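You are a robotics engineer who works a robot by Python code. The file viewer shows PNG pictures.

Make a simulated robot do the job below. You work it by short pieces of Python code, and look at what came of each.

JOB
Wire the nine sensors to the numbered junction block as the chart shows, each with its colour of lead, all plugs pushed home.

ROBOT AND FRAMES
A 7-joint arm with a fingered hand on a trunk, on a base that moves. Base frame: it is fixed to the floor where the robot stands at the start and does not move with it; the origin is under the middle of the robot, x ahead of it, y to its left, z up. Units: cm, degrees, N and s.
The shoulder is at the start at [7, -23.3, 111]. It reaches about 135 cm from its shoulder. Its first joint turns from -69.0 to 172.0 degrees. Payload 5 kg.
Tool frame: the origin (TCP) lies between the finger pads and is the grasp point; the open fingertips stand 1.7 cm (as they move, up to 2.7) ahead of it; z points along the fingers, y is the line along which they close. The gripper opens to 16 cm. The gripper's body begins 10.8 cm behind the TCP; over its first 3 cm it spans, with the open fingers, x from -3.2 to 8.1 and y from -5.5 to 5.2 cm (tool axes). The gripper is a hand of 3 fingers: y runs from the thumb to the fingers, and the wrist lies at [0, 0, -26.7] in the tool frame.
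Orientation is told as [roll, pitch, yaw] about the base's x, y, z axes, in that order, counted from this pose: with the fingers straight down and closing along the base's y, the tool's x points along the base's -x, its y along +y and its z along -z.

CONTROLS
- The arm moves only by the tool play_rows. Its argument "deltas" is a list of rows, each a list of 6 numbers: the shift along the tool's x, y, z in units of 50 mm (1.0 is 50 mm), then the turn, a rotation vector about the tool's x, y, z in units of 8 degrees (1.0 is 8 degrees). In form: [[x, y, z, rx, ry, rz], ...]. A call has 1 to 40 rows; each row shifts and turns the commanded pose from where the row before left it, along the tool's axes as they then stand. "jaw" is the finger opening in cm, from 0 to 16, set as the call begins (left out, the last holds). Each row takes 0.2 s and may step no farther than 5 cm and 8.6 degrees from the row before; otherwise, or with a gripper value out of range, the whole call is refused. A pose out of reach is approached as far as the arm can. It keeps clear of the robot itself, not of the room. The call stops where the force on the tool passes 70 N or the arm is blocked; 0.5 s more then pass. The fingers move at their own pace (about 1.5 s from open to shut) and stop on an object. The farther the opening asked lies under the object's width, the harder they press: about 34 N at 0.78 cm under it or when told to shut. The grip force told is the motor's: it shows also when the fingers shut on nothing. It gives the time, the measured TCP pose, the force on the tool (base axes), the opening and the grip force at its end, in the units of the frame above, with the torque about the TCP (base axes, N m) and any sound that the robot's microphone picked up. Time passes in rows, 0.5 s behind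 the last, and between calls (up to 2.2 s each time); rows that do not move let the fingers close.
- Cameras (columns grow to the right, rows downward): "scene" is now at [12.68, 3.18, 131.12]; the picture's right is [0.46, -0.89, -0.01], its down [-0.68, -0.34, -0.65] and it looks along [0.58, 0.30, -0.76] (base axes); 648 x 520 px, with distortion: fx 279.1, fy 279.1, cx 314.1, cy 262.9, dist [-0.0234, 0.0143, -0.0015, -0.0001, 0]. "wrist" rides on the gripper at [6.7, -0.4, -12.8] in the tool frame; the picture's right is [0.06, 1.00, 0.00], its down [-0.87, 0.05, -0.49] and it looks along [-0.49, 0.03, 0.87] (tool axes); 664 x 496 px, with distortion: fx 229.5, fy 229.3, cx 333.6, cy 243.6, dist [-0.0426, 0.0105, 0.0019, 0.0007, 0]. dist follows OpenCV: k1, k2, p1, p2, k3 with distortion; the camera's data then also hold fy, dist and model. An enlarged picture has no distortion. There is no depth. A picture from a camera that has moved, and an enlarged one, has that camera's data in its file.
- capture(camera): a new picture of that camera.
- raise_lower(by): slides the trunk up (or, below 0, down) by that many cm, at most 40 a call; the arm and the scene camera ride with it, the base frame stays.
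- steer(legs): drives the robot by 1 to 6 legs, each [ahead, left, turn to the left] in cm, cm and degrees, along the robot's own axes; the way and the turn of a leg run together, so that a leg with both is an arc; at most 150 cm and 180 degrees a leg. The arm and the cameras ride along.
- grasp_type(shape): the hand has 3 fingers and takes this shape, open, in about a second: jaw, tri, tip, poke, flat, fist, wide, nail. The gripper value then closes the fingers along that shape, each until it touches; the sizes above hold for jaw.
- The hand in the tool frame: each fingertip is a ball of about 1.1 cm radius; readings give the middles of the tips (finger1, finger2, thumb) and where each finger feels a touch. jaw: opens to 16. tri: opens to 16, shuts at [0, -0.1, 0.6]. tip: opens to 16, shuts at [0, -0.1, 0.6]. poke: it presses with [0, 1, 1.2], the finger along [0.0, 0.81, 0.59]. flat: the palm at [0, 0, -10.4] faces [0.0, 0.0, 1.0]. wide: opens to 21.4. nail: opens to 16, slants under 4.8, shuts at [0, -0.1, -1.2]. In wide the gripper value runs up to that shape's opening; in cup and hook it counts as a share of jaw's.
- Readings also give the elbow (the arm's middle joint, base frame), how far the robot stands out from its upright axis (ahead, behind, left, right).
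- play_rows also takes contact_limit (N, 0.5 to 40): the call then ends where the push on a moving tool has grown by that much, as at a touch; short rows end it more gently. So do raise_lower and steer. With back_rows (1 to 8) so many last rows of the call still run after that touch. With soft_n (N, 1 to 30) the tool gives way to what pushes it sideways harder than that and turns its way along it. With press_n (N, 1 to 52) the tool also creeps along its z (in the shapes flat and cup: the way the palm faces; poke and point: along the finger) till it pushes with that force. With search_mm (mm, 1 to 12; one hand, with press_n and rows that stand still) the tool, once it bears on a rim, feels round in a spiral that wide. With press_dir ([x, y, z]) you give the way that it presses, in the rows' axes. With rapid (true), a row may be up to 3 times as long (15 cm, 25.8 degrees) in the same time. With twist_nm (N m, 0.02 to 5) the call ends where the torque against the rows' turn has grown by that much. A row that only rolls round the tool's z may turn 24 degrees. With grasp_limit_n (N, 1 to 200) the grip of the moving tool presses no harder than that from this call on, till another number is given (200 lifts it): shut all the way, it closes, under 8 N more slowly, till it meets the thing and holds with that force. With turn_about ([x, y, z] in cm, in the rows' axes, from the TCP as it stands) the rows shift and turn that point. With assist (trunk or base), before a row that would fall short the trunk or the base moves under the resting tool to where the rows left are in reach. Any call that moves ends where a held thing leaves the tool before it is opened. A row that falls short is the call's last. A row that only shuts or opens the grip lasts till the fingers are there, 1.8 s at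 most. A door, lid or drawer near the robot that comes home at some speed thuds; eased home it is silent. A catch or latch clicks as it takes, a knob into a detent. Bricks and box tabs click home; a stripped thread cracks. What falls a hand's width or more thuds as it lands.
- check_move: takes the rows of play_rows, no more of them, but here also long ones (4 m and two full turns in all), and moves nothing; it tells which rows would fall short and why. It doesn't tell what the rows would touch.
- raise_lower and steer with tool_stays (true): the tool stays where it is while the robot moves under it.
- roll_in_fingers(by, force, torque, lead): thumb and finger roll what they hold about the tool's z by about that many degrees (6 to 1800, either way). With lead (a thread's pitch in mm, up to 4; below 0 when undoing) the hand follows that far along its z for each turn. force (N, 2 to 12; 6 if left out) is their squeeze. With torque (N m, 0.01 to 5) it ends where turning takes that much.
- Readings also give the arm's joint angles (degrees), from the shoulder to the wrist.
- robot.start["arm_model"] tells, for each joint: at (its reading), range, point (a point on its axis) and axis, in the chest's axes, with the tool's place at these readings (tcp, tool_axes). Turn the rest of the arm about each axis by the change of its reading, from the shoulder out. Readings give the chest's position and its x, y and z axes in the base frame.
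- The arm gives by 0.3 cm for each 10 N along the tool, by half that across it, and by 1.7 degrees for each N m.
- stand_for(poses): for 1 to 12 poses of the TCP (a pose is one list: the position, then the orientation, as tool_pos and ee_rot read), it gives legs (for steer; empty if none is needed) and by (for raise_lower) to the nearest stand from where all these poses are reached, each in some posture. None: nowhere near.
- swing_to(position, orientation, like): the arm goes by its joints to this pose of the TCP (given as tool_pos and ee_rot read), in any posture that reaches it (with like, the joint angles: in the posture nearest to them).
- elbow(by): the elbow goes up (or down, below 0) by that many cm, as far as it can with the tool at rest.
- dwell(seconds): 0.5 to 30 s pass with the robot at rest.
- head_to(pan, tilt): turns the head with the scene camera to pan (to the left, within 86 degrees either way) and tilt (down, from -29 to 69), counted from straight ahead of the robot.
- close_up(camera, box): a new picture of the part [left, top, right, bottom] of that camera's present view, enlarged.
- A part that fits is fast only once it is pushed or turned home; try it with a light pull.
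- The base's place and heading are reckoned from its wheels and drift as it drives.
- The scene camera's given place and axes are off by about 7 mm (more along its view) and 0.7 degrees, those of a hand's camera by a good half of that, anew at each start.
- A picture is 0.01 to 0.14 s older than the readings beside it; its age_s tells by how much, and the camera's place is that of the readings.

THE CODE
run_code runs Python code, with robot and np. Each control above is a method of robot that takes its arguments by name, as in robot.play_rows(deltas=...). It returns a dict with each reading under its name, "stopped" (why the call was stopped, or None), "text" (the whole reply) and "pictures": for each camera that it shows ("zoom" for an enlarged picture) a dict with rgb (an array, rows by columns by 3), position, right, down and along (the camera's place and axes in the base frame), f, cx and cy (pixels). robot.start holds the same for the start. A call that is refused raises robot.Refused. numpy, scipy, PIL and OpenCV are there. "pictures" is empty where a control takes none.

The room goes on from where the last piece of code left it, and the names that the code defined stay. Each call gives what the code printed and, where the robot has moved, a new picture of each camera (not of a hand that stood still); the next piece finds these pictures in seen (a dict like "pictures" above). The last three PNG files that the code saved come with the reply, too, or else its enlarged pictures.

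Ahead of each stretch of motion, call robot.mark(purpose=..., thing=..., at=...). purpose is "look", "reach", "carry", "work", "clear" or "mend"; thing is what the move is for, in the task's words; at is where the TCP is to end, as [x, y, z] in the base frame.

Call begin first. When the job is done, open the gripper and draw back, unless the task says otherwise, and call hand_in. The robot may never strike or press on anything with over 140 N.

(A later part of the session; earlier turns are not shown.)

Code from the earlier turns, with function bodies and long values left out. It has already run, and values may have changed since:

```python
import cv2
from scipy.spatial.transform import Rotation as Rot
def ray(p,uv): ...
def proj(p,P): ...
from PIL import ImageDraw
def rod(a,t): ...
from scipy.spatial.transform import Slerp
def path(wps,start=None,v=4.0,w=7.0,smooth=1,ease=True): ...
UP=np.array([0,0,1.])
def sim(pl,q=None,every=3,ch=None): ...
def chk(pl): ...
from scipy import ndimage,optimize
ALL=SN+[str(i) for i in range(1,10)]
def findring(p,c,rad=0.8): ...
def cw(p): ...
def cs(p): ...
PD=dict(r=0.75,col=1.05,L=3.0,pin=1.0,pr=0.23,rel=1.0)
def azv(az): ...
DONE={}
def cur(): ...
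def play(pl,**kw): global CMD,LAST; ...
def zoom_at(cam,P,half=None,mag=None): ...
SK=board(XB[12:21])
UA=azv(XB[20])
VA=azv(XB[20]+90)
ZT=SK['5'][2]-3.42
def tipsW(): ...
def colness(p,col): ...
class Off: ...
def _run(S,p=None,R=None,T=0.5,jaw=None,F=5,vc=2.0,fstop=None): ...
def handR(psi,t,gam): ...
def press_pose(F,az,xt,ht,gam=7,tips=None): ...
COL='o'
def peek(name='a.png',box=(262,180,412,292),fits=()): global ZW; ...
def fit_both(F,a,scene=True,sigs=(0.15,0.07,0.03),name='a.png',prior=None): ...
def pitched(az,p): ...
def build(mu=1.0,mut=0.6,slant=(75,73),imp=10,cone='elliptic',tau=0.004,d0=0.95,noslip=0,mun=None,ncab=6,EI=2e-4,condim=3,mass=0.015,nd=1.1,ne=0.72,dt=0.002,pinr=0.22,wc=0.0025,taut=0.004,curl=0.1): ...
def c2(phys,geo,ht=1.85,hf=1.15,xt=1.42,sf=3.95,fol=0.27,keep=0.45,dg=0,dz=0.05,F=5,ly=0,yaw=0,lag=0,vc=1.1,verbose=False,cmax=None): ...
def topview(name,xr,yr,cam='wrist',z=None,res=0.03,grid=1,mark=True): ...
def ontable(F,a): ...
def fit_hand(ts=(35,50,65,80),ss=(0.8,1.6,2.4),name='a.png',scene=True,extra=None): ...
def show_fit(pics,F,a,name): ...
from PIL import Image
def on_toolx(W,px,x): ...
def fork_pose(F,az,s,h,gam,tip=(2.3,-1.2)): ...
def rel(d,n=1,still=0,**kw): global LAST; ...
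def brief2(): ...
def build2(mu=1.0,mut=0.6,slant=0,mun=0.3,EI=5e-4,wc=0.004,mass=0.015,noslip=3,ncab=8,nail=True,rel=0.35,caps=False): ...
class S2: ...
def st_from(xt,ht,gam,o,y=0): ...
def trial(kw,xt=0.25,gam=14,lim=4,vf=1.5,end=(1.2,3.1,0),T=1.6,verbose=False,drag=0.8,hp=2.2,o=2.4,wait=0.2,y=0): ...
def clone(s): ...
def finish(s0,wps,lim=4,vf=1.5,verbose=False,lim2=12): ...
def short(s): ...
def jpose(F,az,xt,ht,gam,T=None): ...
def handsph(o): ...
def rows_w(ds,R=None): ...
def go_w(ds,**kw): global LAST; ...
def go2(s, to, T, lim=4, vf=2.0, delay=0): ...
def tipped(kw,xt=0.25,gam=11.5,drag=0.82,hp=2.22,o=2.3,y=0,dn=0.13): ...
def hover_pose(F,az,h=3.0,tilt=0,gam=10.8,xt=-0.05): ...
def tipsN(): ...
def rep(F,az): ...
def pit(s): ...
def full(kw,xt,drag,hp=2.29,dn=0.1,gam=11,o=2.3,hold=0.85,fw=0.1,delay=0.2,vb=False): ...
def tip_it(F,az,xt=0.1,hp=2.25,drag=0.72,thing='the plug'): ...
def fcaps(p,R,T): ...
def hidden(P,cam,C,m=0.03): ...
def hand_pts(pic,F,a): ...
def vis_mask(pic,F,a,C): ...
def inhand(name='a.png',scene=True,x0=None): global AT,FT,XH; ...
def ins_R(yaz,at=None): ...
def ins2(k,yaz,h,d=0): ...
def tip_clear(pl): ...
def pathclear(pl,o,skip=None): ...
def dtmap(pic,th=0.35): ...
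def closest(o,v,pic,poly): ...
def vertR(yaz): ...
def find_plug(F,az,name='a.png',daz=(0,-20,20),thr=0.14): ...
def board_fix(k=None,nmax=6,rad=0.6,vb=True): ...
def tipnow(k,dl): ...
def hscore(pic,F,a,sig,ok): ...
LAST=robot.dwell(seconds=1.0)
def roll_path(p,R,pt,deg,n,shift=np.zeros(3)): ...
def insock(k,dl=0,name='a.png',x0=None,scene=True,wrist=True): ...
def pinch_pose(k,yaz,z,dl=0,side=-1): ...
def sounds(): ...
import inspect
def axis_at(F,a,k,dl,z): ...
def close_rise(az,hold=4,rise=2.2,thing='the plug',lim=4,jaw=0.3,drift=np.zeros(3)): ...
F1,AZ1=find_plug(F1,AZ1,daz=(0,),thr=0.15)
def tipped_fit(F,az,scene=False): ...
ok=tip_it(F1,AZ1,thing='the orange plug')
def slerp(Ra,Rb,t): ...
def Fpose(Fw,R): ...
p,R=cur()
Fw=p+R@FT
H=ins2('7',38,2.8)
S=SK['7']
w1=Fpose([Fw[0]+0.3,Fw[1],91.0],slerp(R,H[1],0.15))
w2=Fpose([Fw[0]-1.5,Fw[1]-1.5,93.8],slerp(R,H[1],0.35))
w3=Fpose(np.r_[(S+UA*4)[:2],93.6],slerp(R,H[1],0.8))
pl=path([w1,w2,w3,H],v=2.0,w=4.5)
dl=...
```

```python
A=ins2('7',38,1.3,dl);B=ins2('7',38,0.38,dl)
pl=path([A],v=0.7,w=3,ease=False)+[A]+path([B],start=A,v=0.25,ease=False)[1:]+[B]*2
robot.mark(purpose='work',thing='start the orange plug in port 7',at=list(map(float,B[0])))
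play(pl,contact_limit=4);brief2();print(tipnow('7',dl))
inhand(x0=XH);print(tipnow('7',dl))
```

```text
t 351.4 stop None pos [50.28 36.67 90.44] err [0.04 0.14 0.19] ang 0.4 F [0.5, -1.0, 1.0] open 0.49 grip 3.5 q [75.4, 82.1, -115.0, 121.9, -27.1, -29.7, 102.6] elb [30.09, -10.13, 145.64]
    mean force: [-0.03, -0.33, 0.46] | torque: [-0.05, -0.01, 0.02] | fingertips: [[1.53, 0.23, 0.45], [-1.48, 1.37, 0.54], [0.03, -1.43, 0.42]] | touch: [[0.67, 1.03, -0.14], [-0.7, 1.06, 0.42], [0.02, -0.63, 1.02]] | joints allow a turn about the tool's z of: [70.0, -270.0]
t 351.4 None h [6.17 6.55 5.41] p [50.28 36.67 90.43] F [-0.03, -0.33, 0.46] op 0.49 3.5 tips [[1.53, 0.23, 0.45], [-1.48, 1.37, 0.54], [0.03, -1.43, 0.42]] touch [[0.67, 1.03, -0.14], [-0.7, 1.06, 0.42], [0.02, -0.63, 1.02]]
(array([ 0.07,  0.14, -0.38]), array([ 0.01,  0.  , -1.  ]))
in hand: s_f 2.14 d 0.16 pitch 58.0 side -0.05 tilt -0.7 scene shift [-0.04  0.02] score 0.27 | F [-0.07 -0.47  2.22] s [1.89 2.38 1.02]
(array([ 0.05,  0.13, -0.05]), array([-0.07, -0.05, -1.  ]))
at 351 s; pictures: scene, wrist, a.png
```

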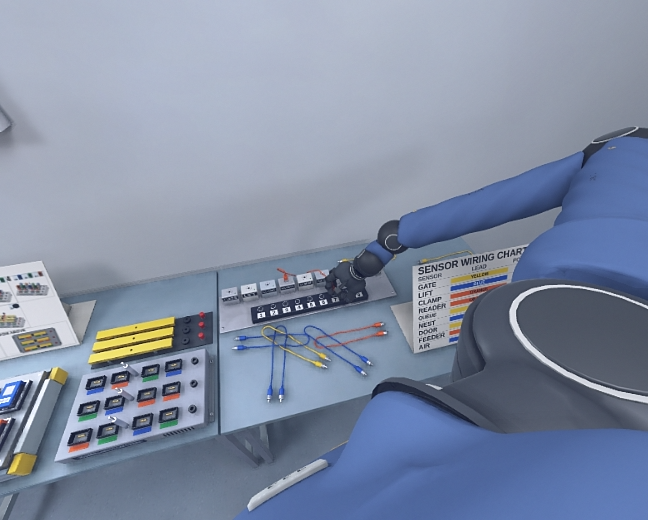

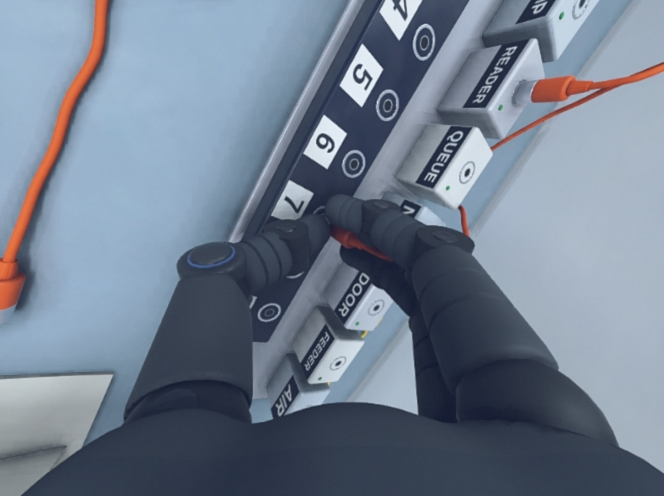

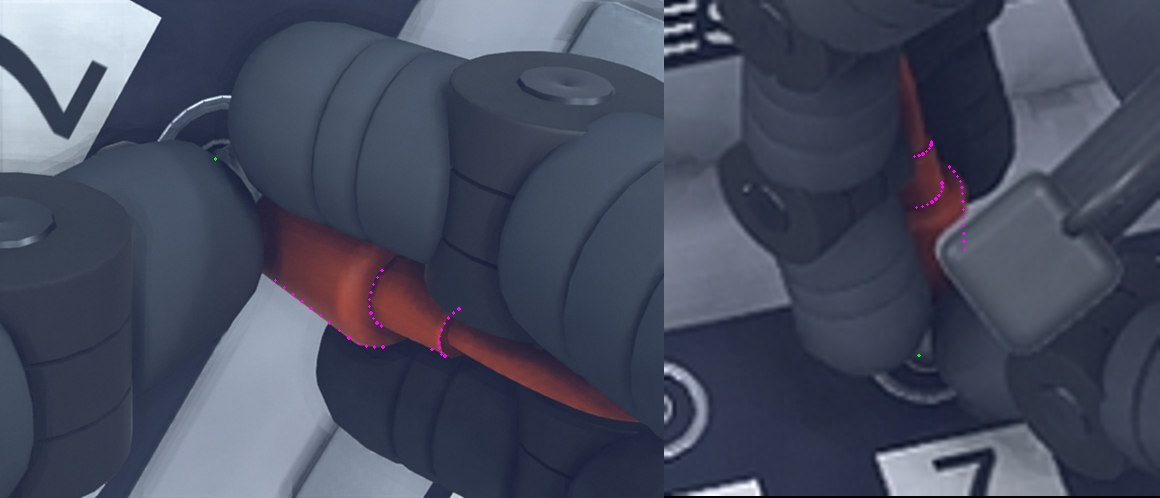

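```python
dl,do=board_fix('7');S=SK['7']+dl
pw=cw(zoom_at('wrist',[S],mag=12));I=Image.fromarray(np.clip(pw['rgb'].astype(float)*1.8,0,255).astype(np.uint8));D=ImageDraw.Draw(I)
for X,c in ((S,(255,255,0)),(cur()[0]+cur()[1]@(FT+AT*0.95),(0,255,0))):
    u,v=proj(pw,X)[0];D.ellipse([u-2,v-2,u+2,v+2],fill=c)
I.save('b.png')
ps=cs(zoom_at('scene',[S+UP*0.5]));u,v=proj(ps,S)[0].astype(int);Image.fromarray(np.clip(ps['rgb'].astype(float)*1.8,0,255).astype(np.uint8)).crop((u-35,v-45,u+35,v+25)).resize((560,560),Image.BICUBIC).save('c.png')
print(tipnow('7',dl))
```

```text
board [ 0.06 -0.01  0.06] {'6': 0.0, '5': 0.01, '9': 0.02, '4': 0.01, 'QUEUE': 0.02, 'DOOR': 0.02} own None [('6', 33659), ('5', 37738), ('9', 18071), ('4', 38527), ('QUEUE', 13401), ('DOOR', 8372)]
(array([ 0.01,  0.06, -0.16]), array([-0.07, -0.05, -1.  ]))
at 351 s; pictures: b.png, c.png
```

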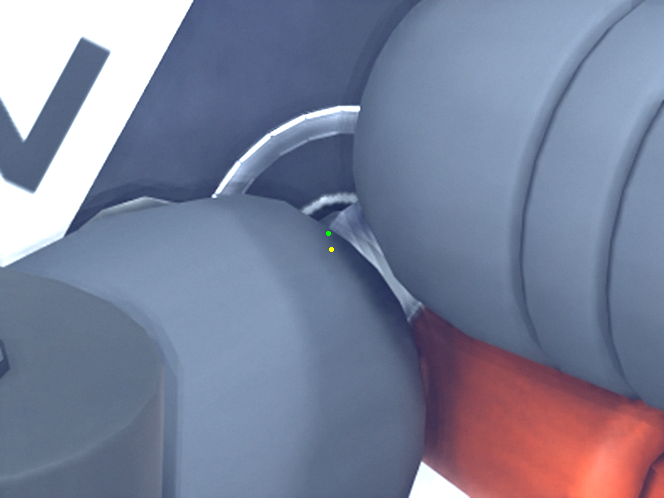

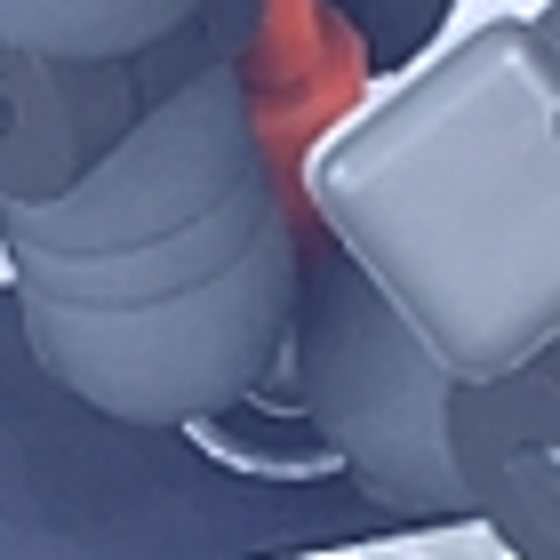

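```python
go_w([np.array([-0.04,-0.08,-0.45]),0*UP]);brief2();print(LAST['ft_force'],sounds())
inhand(x0=XH);dl,do=board_fix('7');print(tipnow('7',dl))
```

```text
t 351.9 None h [5.66 6.04 4.91] p [50.2  36.72 89.93] F [0.2, 0.2, 2.0] op 0.49 2.5 tips [[1.53, 0.23, 0.45], [-1.48, 1.37, 0.54], [0.03, -1.43, 0.42]] touch [[0.69, 0.65, 0.18], [-0.66, 0.99, 0.42], [-0.07, -0.56, 0.99]]
[0.2, 0.2, 2.0] []
in hand: s_f 1.70 d 0.18 pitch 56.8 side -0.02 tilt -0.2 scene shift [ 0.01 -0.06] score 0.32 | F [-0.02 -0.28  1.81] s [1.43 1.97 0.54]
board [-0.05  0.07 -0.01] {'6': 0.01, '5': 0.0, '9': 0.01, '4': 0.01, 'QUEUE': 0.01, 'DOOR': 0.01} own None [('6', 35585), ('5', 38451), ('9', 19059), ('4', 46706), ('QUEUE', 12663), ('DOOR', 8694)]
(array([-0.02,  0.05, -0.15]), array([-0.09, -0.05, -0.99]))
at 352 s; pictures: scene, wrist, a.png
```

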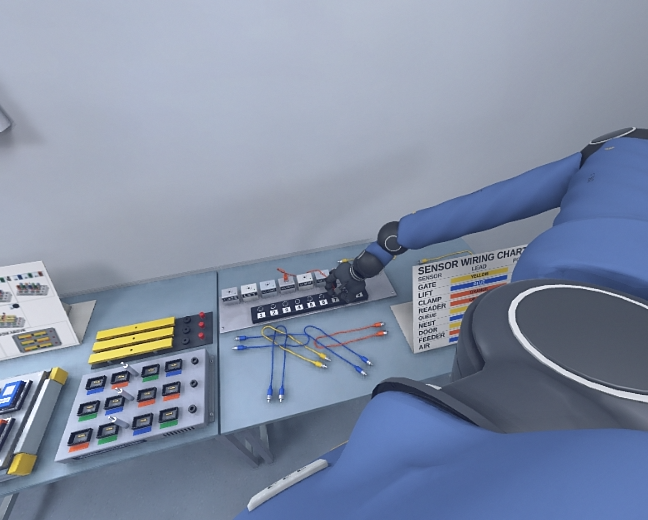

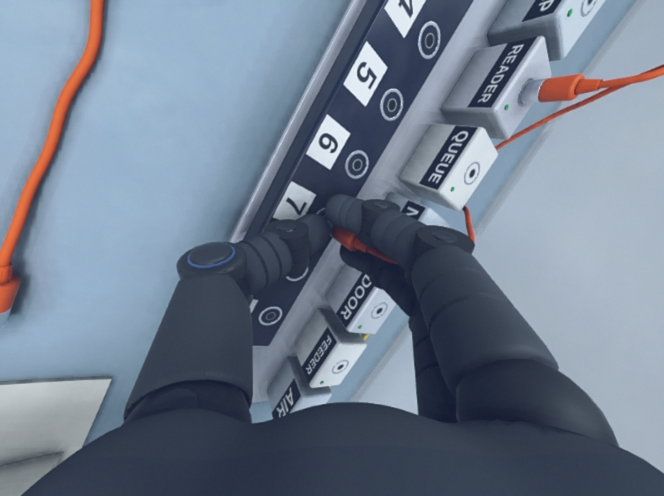

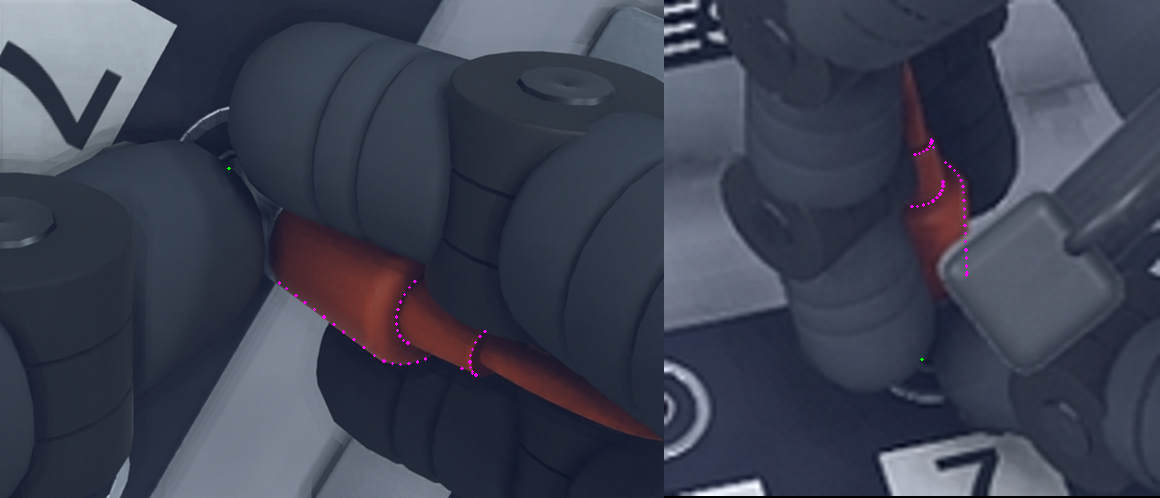

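```python
p,R=cur();c=p+R@np.array([0,0.8,0.35])
for sg in (1,-1):
    pl=roll_path(p,R,c,22*sg,4,shift=-UP*0.12);print(sg,(pl[-1][0]+pl[-1][1]@np.array(LAST['fingertips'][2]))[2]-SK['7'][2])
sg=1 if (lambda q:(q[0]+q[1]@np.array(LAST['fingertips'][2]))[2])(roll_path(p,R,c,22,4)[-1])>tipsW()[2,2] else -1
pl=roll_path(p,R,c,22*sg,4,shift=-UP*0.12);print(pathclear(pl,0.5))
robot.mark(purpose='work',thing='start the orange plug in port 7',at=list(map(float,pl[-1][0])))
play(pl+[pl[-1]],grasp_limit_n=1.5);brief2()
inhand(x0=[1.7,0,72]);dl,do=board_fix('7');print(tipnow('7',dl))
```

```text
1 2.1953131028678285
-1 0.7316470276555833
{'table': 3.67, 'wall': 20.21, 'sens': 2.23, 'block': 0.27, 'chart': 8.53, 'plugs': 12.02}
t 353.1 stop stopped in row 4: the held thing left the tool; the commanded pose is now the measured one pos [50.43 36.6  90.14] err [ 0.19 -0.15  0.01] ang 8.6 F [-0.4, 0.6, 0.1] open 0.17 grip 2.0 q [79.6, 76.0, -112.9, 117.6, -47.7, -22.5, 115.0] elb [34.58, -5.52, 145.89]
    torque: [-0.01, -0.01, -0.02] | fingertips: [[1.47, 0.25, 0.58], [-1.48, 1.37, 0.54], [-0.07, -1.48, 0.49]] | touch: [[0.63, 0.22, 0.74], [-0.72, 0.96, 0.47], -] | joints allow a turn about the tool's z of: [60.0, -290.0] | stopped in row 4: the held thing left the tool; the commanded pose is now the measured one
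t 353.1 stopped in row 4: the held thing left the tool; the commanded pose is now the measured one h [5.66 5.9  5.31] p [50.27 36.78 90.13] F [-0.4, 0.6, 0.1] op 0.17 2.0 tips [[1.47, 0.25, 0.58], [-1.48, 1.37, 0.54], [-0.07, -1.48, 0.49]] touch [[0.63, 0.22, 0.74], [-0.72, 0.96, 0.47], None]
in hand: s_f 1.34 d 0.35 pitch 71.3 side -0.03 tilt -0.3 scene shift [0.02 0.02] score 0.37 | F [-0.03  0.05  1.71] s [1.15 1.53 0.67]
board [-0.01  0.08  0.09] {'6': 0.01, '5': 0.01, '4': 0.02, 'QUEUE': 0.02, '9': 0.03, 'DOOR': 0.01} own None [('6', 37579), ('5', 42324), ('4', 53204), ('QUEUE', 15774), ('9', 24354), ('DOOR', 4372)]
(array([-0.08,  0.03,  0.04]), array([-0.08, -0.04, -1.  ]))
at 353 s; pictures: scene, wrist, a.png
```

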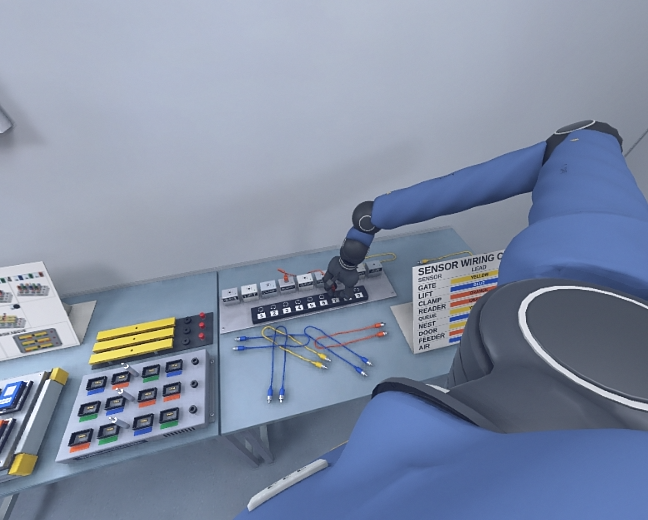

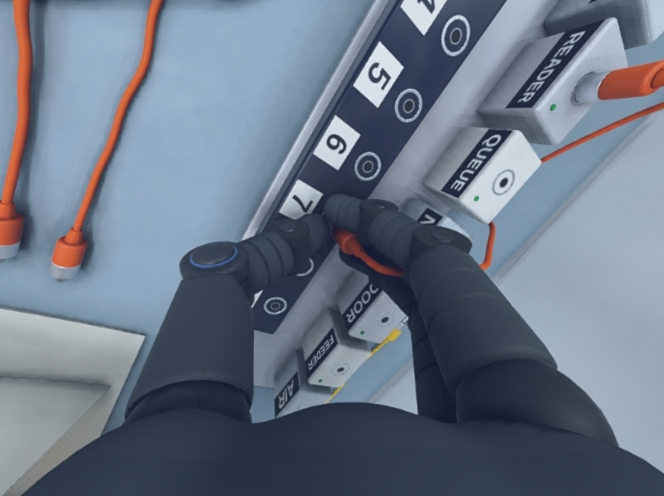

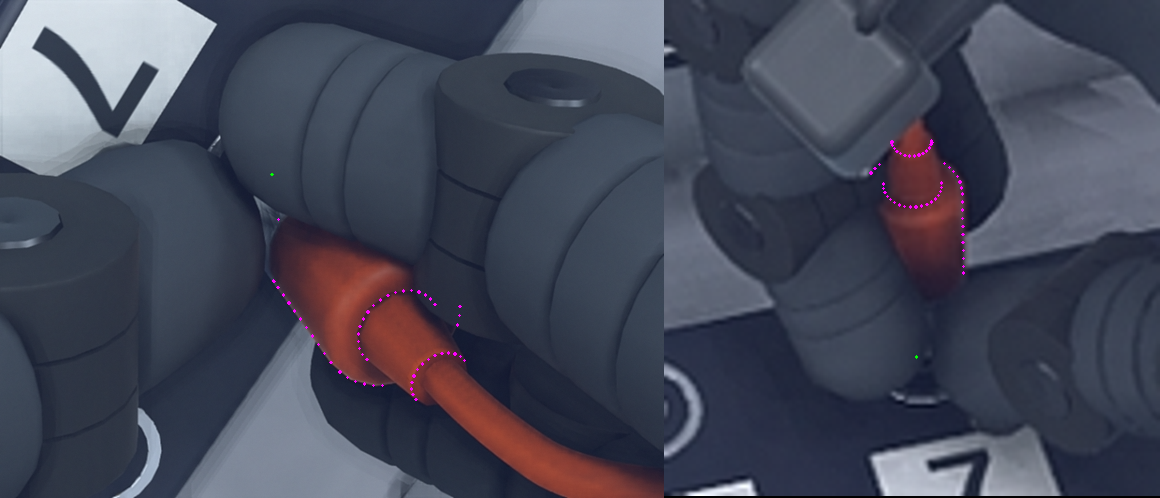

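```python
def closeup_sock(k,dl,gain=2.2,half=30,name='c.png'):
    S=SK[k]+dl;ims=[]
    for i in range(3): ps=cs(zoom_at('scene',[S+UP*0.5]));ims.append(ps['rgb'].astype(float))
    u,v=proj(ps,S)[0];M=np.mean(ims,0);x0,y0=int(u)-half,int(v)-int(half*1.3);z=560/(2*half)
    I=Image.fromarray(np.clip(255*(M/255*gain)**0.8,0,255).astype(np.uint8)).crop((x0,y0,x0+2*half,y0+2*half)).resize((560,560),Image.BICUBIC)
    pw=cw(zoom_at('wrist',[S+UP*0.5],mag=8));J=Image.fromarray(np.clip(255*(pw['rgb']/255*gain)**0.8,0,255).astype(np.uint8))
    O=Image.new('RGB',(560+J.width,560));O.paste(I,(0,0));O.paste(J,(560,0));O.save(name)
closeup_sock('7',dl); print(seen['scene']['position'])
```

```text
[-10.23  50.51 170.89]
at 353 s; pictures: c.png
```

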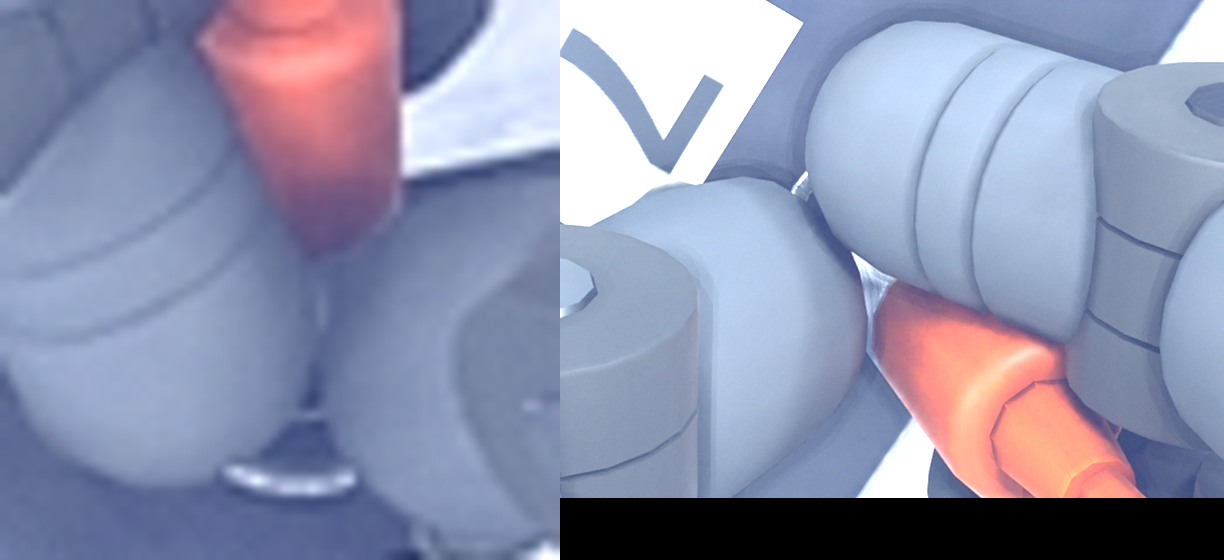

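```python
F,a,x=insock('7',dl,x0=[[0.8,3,3,0,0],[0.5,3,3,0,0]])
LAST=robot.dwell(seconds=0.5);brief2()
```

```text
in 7 : gap 1.35 lean u 1.0 v 3.6 off -0.00 -0.02 score 0.34 scene shift [ 0.07 -0.08 -0.09]
t 353.9 None h [5.67 5.84 5.31] p [50.3  36.68 90.14] F [0.41, 0.41, 0.21] op 0.03 1.6 tips [[1.47, 0.25, 0.58], [-1.55, 1.37, 0.61], [-0.07, -1.48, 0.49]] touch [[0.68, 0.34, 0.7], [-0.56, 1.01, 0.64], None]
at 354 s; pictures: scene, wrist, a.png
```

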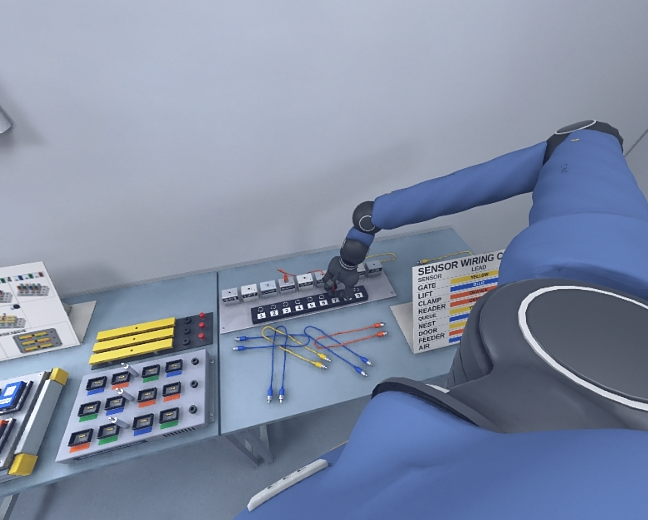

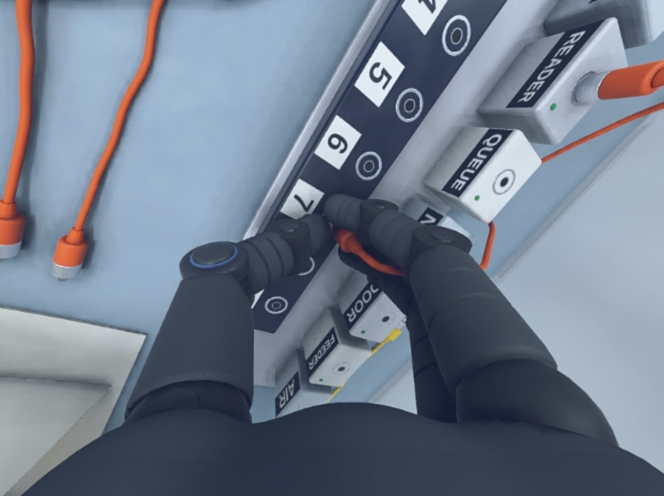

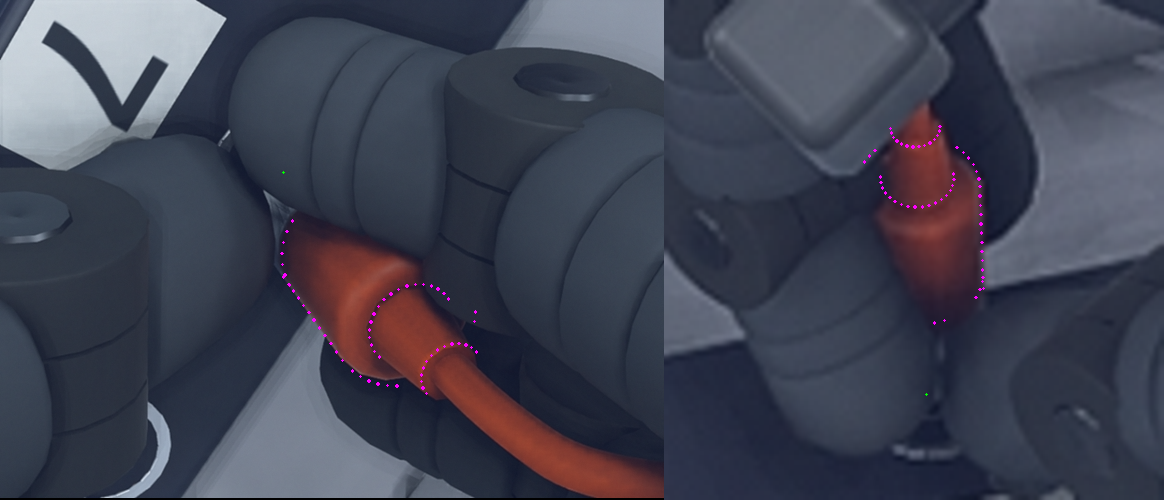

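```python
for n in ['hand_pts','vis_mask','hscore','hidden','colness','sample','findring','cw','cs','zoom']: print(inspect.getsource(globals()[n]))
print(PD)
```

```text
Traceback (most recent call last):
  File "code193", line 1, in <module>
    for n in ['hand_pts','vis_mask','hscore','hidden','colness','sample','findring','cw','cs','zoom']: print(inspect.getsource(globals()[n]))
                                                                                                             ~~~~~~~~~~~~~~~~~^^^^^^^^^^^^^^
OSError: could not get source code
at 354 s; pictures: none, as the robot has not moved
```

```python
_th=np.linspace(0,2*np.pi,40,endpoint=False)
BODY=[(1.08,0.745),(2.8,0.745),(2.9,0.72),(2.97,0.65),(3.0,0.56)];RELF=[(3.0,0.44),(4.0,0.30)]
def hulls(pic,F,a):
    e1=np.cross(a,[0.31,0.87,0.38]);e1/=np.linalg.norm(e1);e2=np.cross(a,e1);ring=np.outer(np.cos(_th),e1)+np.outer(np.sin(_th),e2);out=[]
    for prof in (BODY,RELF):
        U=proj(pic,np.concatenate([F-a*s+ring*r for s,r in prof])).astype(np.float64);out.append(U[cv2.convexHull(U.astype(np.float32),returnPoints=False)[:,0]])
    return out
def sdpoly(H,Q):
    E=np.roll(H,-1,0)-H;L=np.linalg.norm(E,axis=1)+1e-9;N=np.stack([E[:,1],-E[:,0]],1)/L[:,None]
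    if ((H.mean(0)-H)*N).sum()>0: N=-N
    return ((Q[:,None]-H[None])*N[None]).sum(2).max(1)
def col_edges(pic,F,a,C,rad=0.5):
    px=pic['f']/np.linalg.norm(F-np.array(pic['position']));c=cv2.GaussianBlur(colness(pic,COL).astype(np.float32),(0,0),max(0.5,px*0.012))
    H=hulls(pic,F,a);U=np.concatenate(H);m=rad*px;x0,y0=np.maximum(U.min(0)-m,0).astype(int);x1,y1=(U.max(0)+m).astype(int)
    z=4 if px<30 else 1;cc=c[y0:y1,x0:x1];cc=cv2.resize(cc,None,fx=z,fy=z,interpolation=cv2.INTER_CUBIC) if z>1 else cc
    cn=cv2.findContours((cc>0.5).astype(np.uint8),cv2.RETR_LIST,cv2.CHAIN_APPROX_NONE)[0]
    Q=np.concatenate([k[:,0] for k in cn]).astype(float);Q=Q[(Q.min(1)>1)&(Q[:,0]<cc.shape[1]-2)&(Q[:,1]<cc.shape[0]-2)]
    gy,gx=np.gradient(cc);ix=Q.astype(int);g=np.stack([gx[ix[:,1],ix[:,0]],gy[ix[:,1],ix[:,0]]],1);gn=np.linalg.norm(g,axis=1)+1e-6
    Q=Q-g/gn[:,None]*np.clip((cc[ix[:,1],ix[:,0]]-0.5)/gn,0,1)[:,None];Q=(Q+0.5)/z-0.5+[x0,y0]
    Q=Q[::max(1,int(px*z*0.035))];cam=np.array(pic['position']);dist=np.linalg.norm(F-a*2-cam)
    V=np.array([ray(pic,q)[1] for q in Q]);V/=np.linalg.norm(V,axis=1)[:,None];n=np.cross(V,a);nn=np.cross(a,n);t=((F-cam)*nn).sum(1)/(V*nn).sum(1)
    P=cam+V*np.clip(t,dist-3,dist+3)[:,None];keep=~hidden(P-V*0.3,cam,C,0.1)
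    e=proj(pic,np.array([F-a*4.0,F-a*3.0]));d=e[0]-e[1];d/=np.linalg.norm(d)+1e-9;keep&=(Q-e[0])@d<-0.05*px
    return Q[keep],px
def plug3d(F,a,k=None,dl=0,scene=True,name='a.png',prior=None,vb=True):
    p,R=cur();C=fcaps(p,R,np.array(LAST['fingertips']));F=np.array(F,float);a=np.array(a,float)
    pics=[cw(zoom_at('wrist',[F+a,F-a*4.5],mag=6))]+([cs(zoom_at('scene',[F-a*1.5]))] if scene else []);sh=np.zeros(3);ssig=0.25
    if scene and k:
        cam=np.array(pics[1]['position']);nm=sorted([n for n in ALL if n not in DONE and np.linalg.norm(SK[n]-SK[k])<15 and not hidden(SK[n][None],cam,C,1.0)[0]],key=lambda n:np.linalg.norm(SK[n]-SK[k]))
        d=[(findring(pics[1],SK[n],0.6),n) for n in nm];top=max([c[2] for c,n in d]+[1]);d=[c[0]-SK[n] for c,n in d if c[2]>0.25*top]
        if len(d)>=2: sh=np.median(d,0)-dl;ssig=0.04
    if scene: C2=[(A+sh,B+sh,r) for A,B,r in C]+[(p+R@np.array([6.7,-0.4,-13.5])+sh,p+R@np.array([6.7,-0.4,-12.8])+sh,1.6)]
    y=np.zeros(2)
    for it in range(3):
        Qs=[col_edges(pc,F+(sh if i else 0),a,C2 if i else C) for i,pc in enumerate(pics)]
        b1=np.cross(a,[0.31,0.87,0.38]);b1/=np.linalg.norm(b1);b2=np.cross(a,b1)
        def un(x):
            aa=a+b1*x[3]+b2*x[4];aa/=np.linalg.norm(aa);return F-a*2.5+x[:3]+aa*2.5,aa
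        def rs(x):
            F_,a_=un(x);o=[]
            for i,(pc,(Q,px)) in enumerate(zip(pics,Qs)):
                H=hulls(pc,F_+(sh+x[5]*np.array(pc['right'])+x[6]*np.array(pc['down']) if i else 0),a_);o.append(np.minimum(sdpoly(H[0],Q),sdpoly(H[1],Q))/px)
            return o
        fs=(0.12,0.05,0.025)[it]
        def f(x):
            r=np.concatenate(rs(x));r=np.sign(r)*fs*np.sqrt(np.log1p((r/fs)**2))/0.02/np.sqrt(8)
            return np.r_[r,x[5:]/ssig,x[:3]/1.0,x[3:5]/0.4,prior(*un(x)) if prior else []]
        so=optimize.least_squares(f,np.r_[np.zeros(5),y],x_scale=0.1,diff_step=None,max_nfev=30,jac=lambda x:np.stack([(f(x+e*2e-3)-f(x-e*2e-3))/4e-3 for e in np.eye(7)],1))
        R_=rs(so.x);cov=np.linalg.inv(so.jac.T@so.jac);J=np.stack([((lambda u:u[0]+u[1]*0.95)(un(so.x+e*1e-3))-(lambda u:u[0]+u[1]*0.95)(un(so.x)))/1e-3 for e in np.eye(7)],1)
        F,a=un(so.x);y=so.x[5:]
    sd=np.sqrt(np.diag(J@cov@J.T));ims=[]
    for i,(pc,(Q,px)) in enumerate(zip(pics,Qs)):
        Fi=F+(sh+y[0]*np.array(pc['right'])+y[1]*np.array(pc['down']) if i else 0);u,v=proj(pc,Fi-a*1.5)[0].astype(int);h=int(px*3.3);z=500/(2*h)
        I=Image.fromarray(np.clip(255*(pc['rgb']/255*1.4)**0.9,0,255).astype(np.uint8)).crop((u-h,v-h,u+h,v+h)).resize((500,500),Image.BICUBIC);D=ImageDraw.Draw(I);tf=lambda U:(np.atleast_2d(U)-[u-h,v-h]+0.5)*z-0.5
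        for H in hulls(pc,Fi,a): D.polygon([tuple(q) for q in tf(H)],outline=(255,0,255))
        for q,r in zip(tf(Q),R_[i]): D.ellipse([q[0]-1,q[1]-1,q[0]+1,q[1]+1],fill=(0,255,0) if abs(r)<0.05 else (0,255,255))
        e1=np.cross(a,[0.31,0.87,0.38]);e1/=np.linalg.norm(e1)
        for q in tf(proj(pc,np.r_[Fi+0.745*(np.outer(np.cos(_th),e1)+np.outer(np.sin(_th),np.cross(a,e1))),[Fi+a*0.95]])): D.ellipse([q[0]-0.8,q[1]-0.8,q[0]+0.8,q[1]+0.8],fill=(255,255,0))
        ims.append(I)
    O=Image.new('RGB',(500*len(ims),500));[O.paste(I,(500*i,0)) for i,I in enumerate(ims)];O.save(name)
    Ft=R.T@(F-p);at=R.T@a;T=np.array(LAST['fingertips'])
    if vb: print('plug: tool F',np.round(Ft,2),'pitch %.1f side %.1f'%(np.degrees(np.arctan2(at[2],-at[1])),np.degrees(np.arcsin(at[0]))),'s',np.round(-(T-Ft)@at,2),'| inliers',[int((abs(r)<0.05).sum()) for r in R_],'of',[len(r) for r in R_],'shift',np.round(y,2),'sd',np.round(sd,2),('| tip %s lean %s'%(np.round(F+a*0.95-SK[k]-dl,2),np.round(-np.degrees(a[:2]),1)) if k else ''))
    return F,a
dl,do=board_fix('7');p,R=cur()
Fq,aq=plug3d(p+R@FT,R@AT,'7',dl)
```

```text
board [0.08 0.04 0.08] {'6': 0.0, '5': 0.01, '4': 0.01, 'QUEUE': 0.0, '9': 0.02, 'DOOR': 0.01} own None [('6', 30673), ('5', 44710), ('4', 44102), ('QUEUE', 17463), ('9', 21885), ('DOOR', 4681)]
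plug: tool F [0.55 0.19 0.45] pitch 69.6 side 5.4 s [-0.19  0.46 -0.56] | inliers [41, 52] of [64, 54] shift [ 0.03 -0.03] sd [0.34 0.14 0.23] | tip [-0.68  0.36  1.35] lean [ 9.3 -1.1]
at 354 s; pictures: a.png
```

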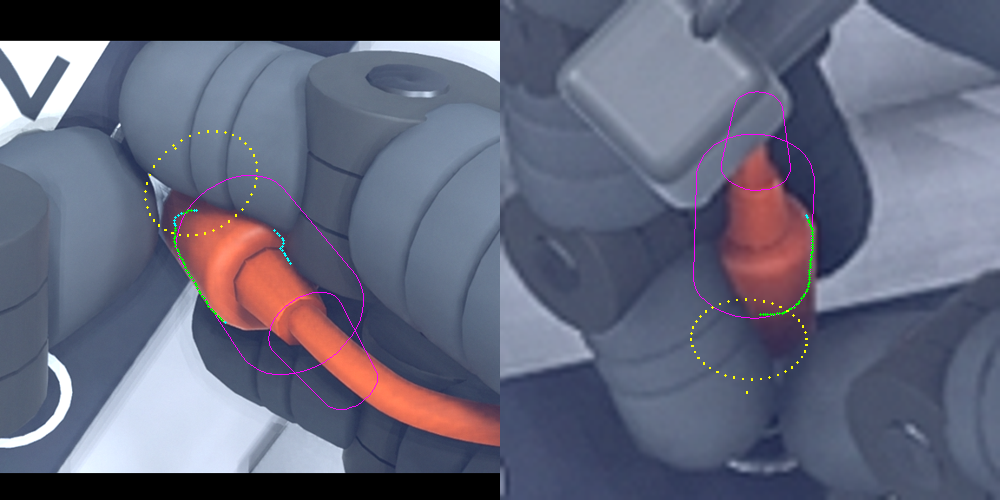

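```python
def spiral(r,n,dz,turns=1.75,ph=0):
    t=np.linspace(0,1,n+1);rad=r*np.minimum(t/0.45,1)*np.minimum((1-t)/0.15,1);P=np.stack([rad*np.cos(ph+2*np.pi*turns*t),rad*np.sin(ph+2*np.pi*turns*t),-dz*t],1);return list(np.diff(P,axis=0))
w0=cw(zoom_at('wrist',[cur()[0]],mag=6))['rgb'];FT0,AT0=FT.copy(),AT.copy()
robot.mark(purpose='work',thing='start the orange plug in port 7',at=list(map(float,cur()[0]-UP*0.48)))
go_w([np.array([0.05,-0.03,-0.18])]+spiral(0.22,11,0.3));brief2()
inhand(x0=[1.2,0,72]);dl,do=board_fix('7');print(tipnow('7',dl),'moved in hand',FT-FT0)
```

```text
t 356.8 None h [5.11 5.21 4.83] p [50.26 36.69 89.58] F [-0.2, 0.5, 0.8] op 0.02 1.6 tips [[1.47, 0.25, 0.58], [-1.63, 1.18, 0.64], [-0.05, -1.48, 0.42]] touch [[0.81, 0.41, 0.35], [-0.69, 0.86, 0.48], [-0.48, -1.43, 1.59]]
in hand: s_f 0.96 d 0.12 pitch 65.5 side 0.01 tilt -1.2 scene shift [-0.   -0.06] score 0.26 | F [-0.01  0.21  1.44] s [0.83 1.1  0.23]
board [-0.    0.05  0.02] {'6': 0.01, '5': 0.01, '4': 0.01, 'QUEUE': 0.0, '9': 0.01, 'DOOR': 0.01} own None [('6', 31184), ('5', 40816), ('4', 46629), ('QUEUE', 17074), ('9', 22771), ('DOOR', 4631)]
(array([-0.1 , -0.03, -0.11]), array([-0.15, -0.12, -0.98])) moved in hand [ 0.02  0.16 -0.28]
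at 357 s; pictures: scene, wrist, a.png
```

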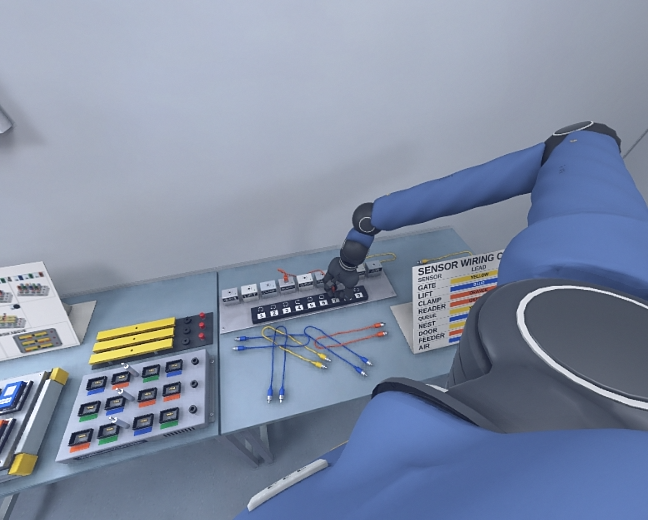

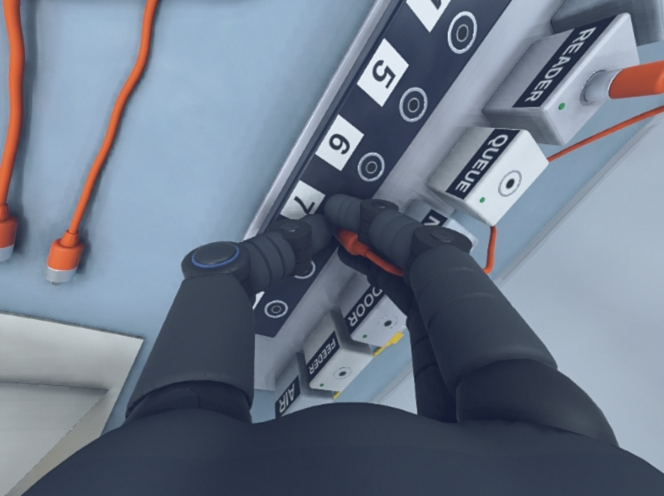

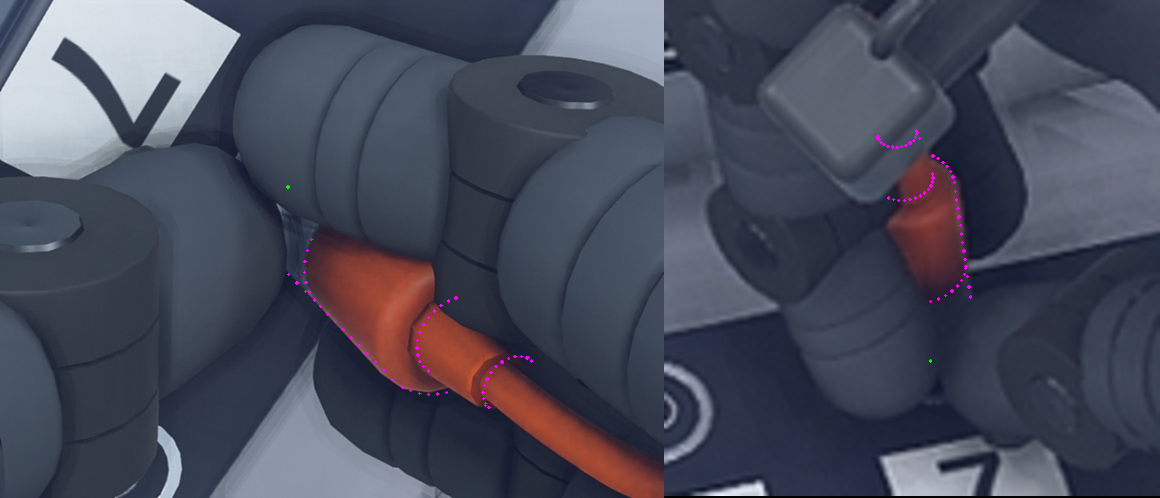

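```python
p,R=cur();Fw=p+R@FT;Q=SK['QUEUE']
R0=vertR(95);Rl=R0@rod([1.,0,0],np.radians(9))
if Rl[:,2]@azv(95)>0: Rl=R0@rod([1.,0,0],-np.radians(9))
Fl=Q+UA*9-VA*6;Fl[2]=ZT+1.15
w0=Fpose(Fw+UP*2.5,R);w1=Fpose(np.r_[(Fw+UA*1.5)[:2],93.2],slerp(R,Rl,0.15));w2=Fpose(np.r_[(Q+UA*4-VA*7)[:2],93.2],slerp(R,Rl,0.6));w3=Fpose(Fl+UP*4,Rl);w4=Fpose(Fl,Rl)
pl=path([w0,w1,w2,w3,w4],v=1.8,w=5);print(len(pl),pathclear(pl,0.3),tip_clear(pl),(np.array(LAST['fingertips'])@w4[1].T+w4[0])[:,2]-ZT,Rl@AT);chk(pl);sim(pl,every=4)
robot.mark(purpose='mend',thing='lay the orange plug down to grip it anew',at=list(map(float,w4[0])))
play(pl);brief2()
```

```text
19 {'table': 0.67, 'wall': 3.46, 'sens': 2.34, 'block': 0.23, 'chart': 12.91, 'plugs': 8.29} 2.29 [1.99 1.79 2.42] [ 0.07 -0.55 -0.83]
every row is in reach
fingertips at the last pose, as now bent (base frame): [[65.9, 42.0, 85.9], [68.8, 43.3, 85.8], [67.5, 40.6, 86.4]]
0 [50.3 36.7 89.6] [  77.   76. -111.  117.  -47.  -22.  114.] e0.0 elb [ 35.  -6. 145.] ([36.5, 19.7, 17.9, 17.8], 27.8)
4 [52.3 37.1 94.3] [  79.   75. -104.  116.  -58.  -17.  108.] e0.0 elb [ 35.  -5. 146.] ([37.0, 25.1, 22.1, 20.8], 25.2)
8 [58.8 39.1 94.6] [  81.   67. -104.  104.  -66.  -11.   92.] e0.0 elb [ 40.   1. 146.] ([36.0, 29.2, 29.3, 27.8], 17.7)
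12 [64.3 40.9 93.2] [  85.   58. -109.   93.  -69.   -6.   74.] e0.0 elb [ 45.   9. 146.] ([36.5, 32.2, 36.0, 34.3], 11.0)
16 [67.4 42.  89.2] [  85.   50. -115.   83.  -68.   -4.   59.] e0.0 elb [ 47.  16. 146.] ([36.1, 33.2, 40.0, 38.7], 7.3)
18 [67.4 42.  86.6] [  83.   49. -116.   81.  -67.   -5.   58.] e0.0 elb [ 48.  17. 144.] ([34.8, 31.9, 39.7, 39.0], 7.2)
t 360.8 stop None pos [67.39 42.07 86.66] err [-0.03  0.05  0.06] ang 0.2 F [0.3, 0.6, -0.1] open 0.01 grip 1.5 q [84.9, 49.2, -117.9, 82.5, -65.8, -4.3, 59.2] elb [47.21, 17.15, 145.32]
    torque: [-0.02, 0.02, 0.01] | fingertips: [[1.47, 0.25, 0.58], [-1.63, 1.18, 0.64], [-0.02, -1.47, 0.52]] | touch: [[0.78, 0.36, 0.55], [-0.57, 0.87, 0.51], [0.19, -0.4, 0.8]] | joints allow a turn about the tool's z of: [120.0, -240.0]
t 360.8 None h [2.05 1.84 2.38] p [67.39 42.08 86.66] F [0.3, 0.6, -0.1] op 0.01 1.5 tips [[1.47, 0.25, 0.58], [-1.63, 1.18, 0.64], [-0.02, -1.47, 0.52]] touch [[0.78, 0.36, 0.55], [-0.57, 0.87, 0.51], [0.19, -0.4, 0.8]]
at 361 s; pictures: scene, wrist
```

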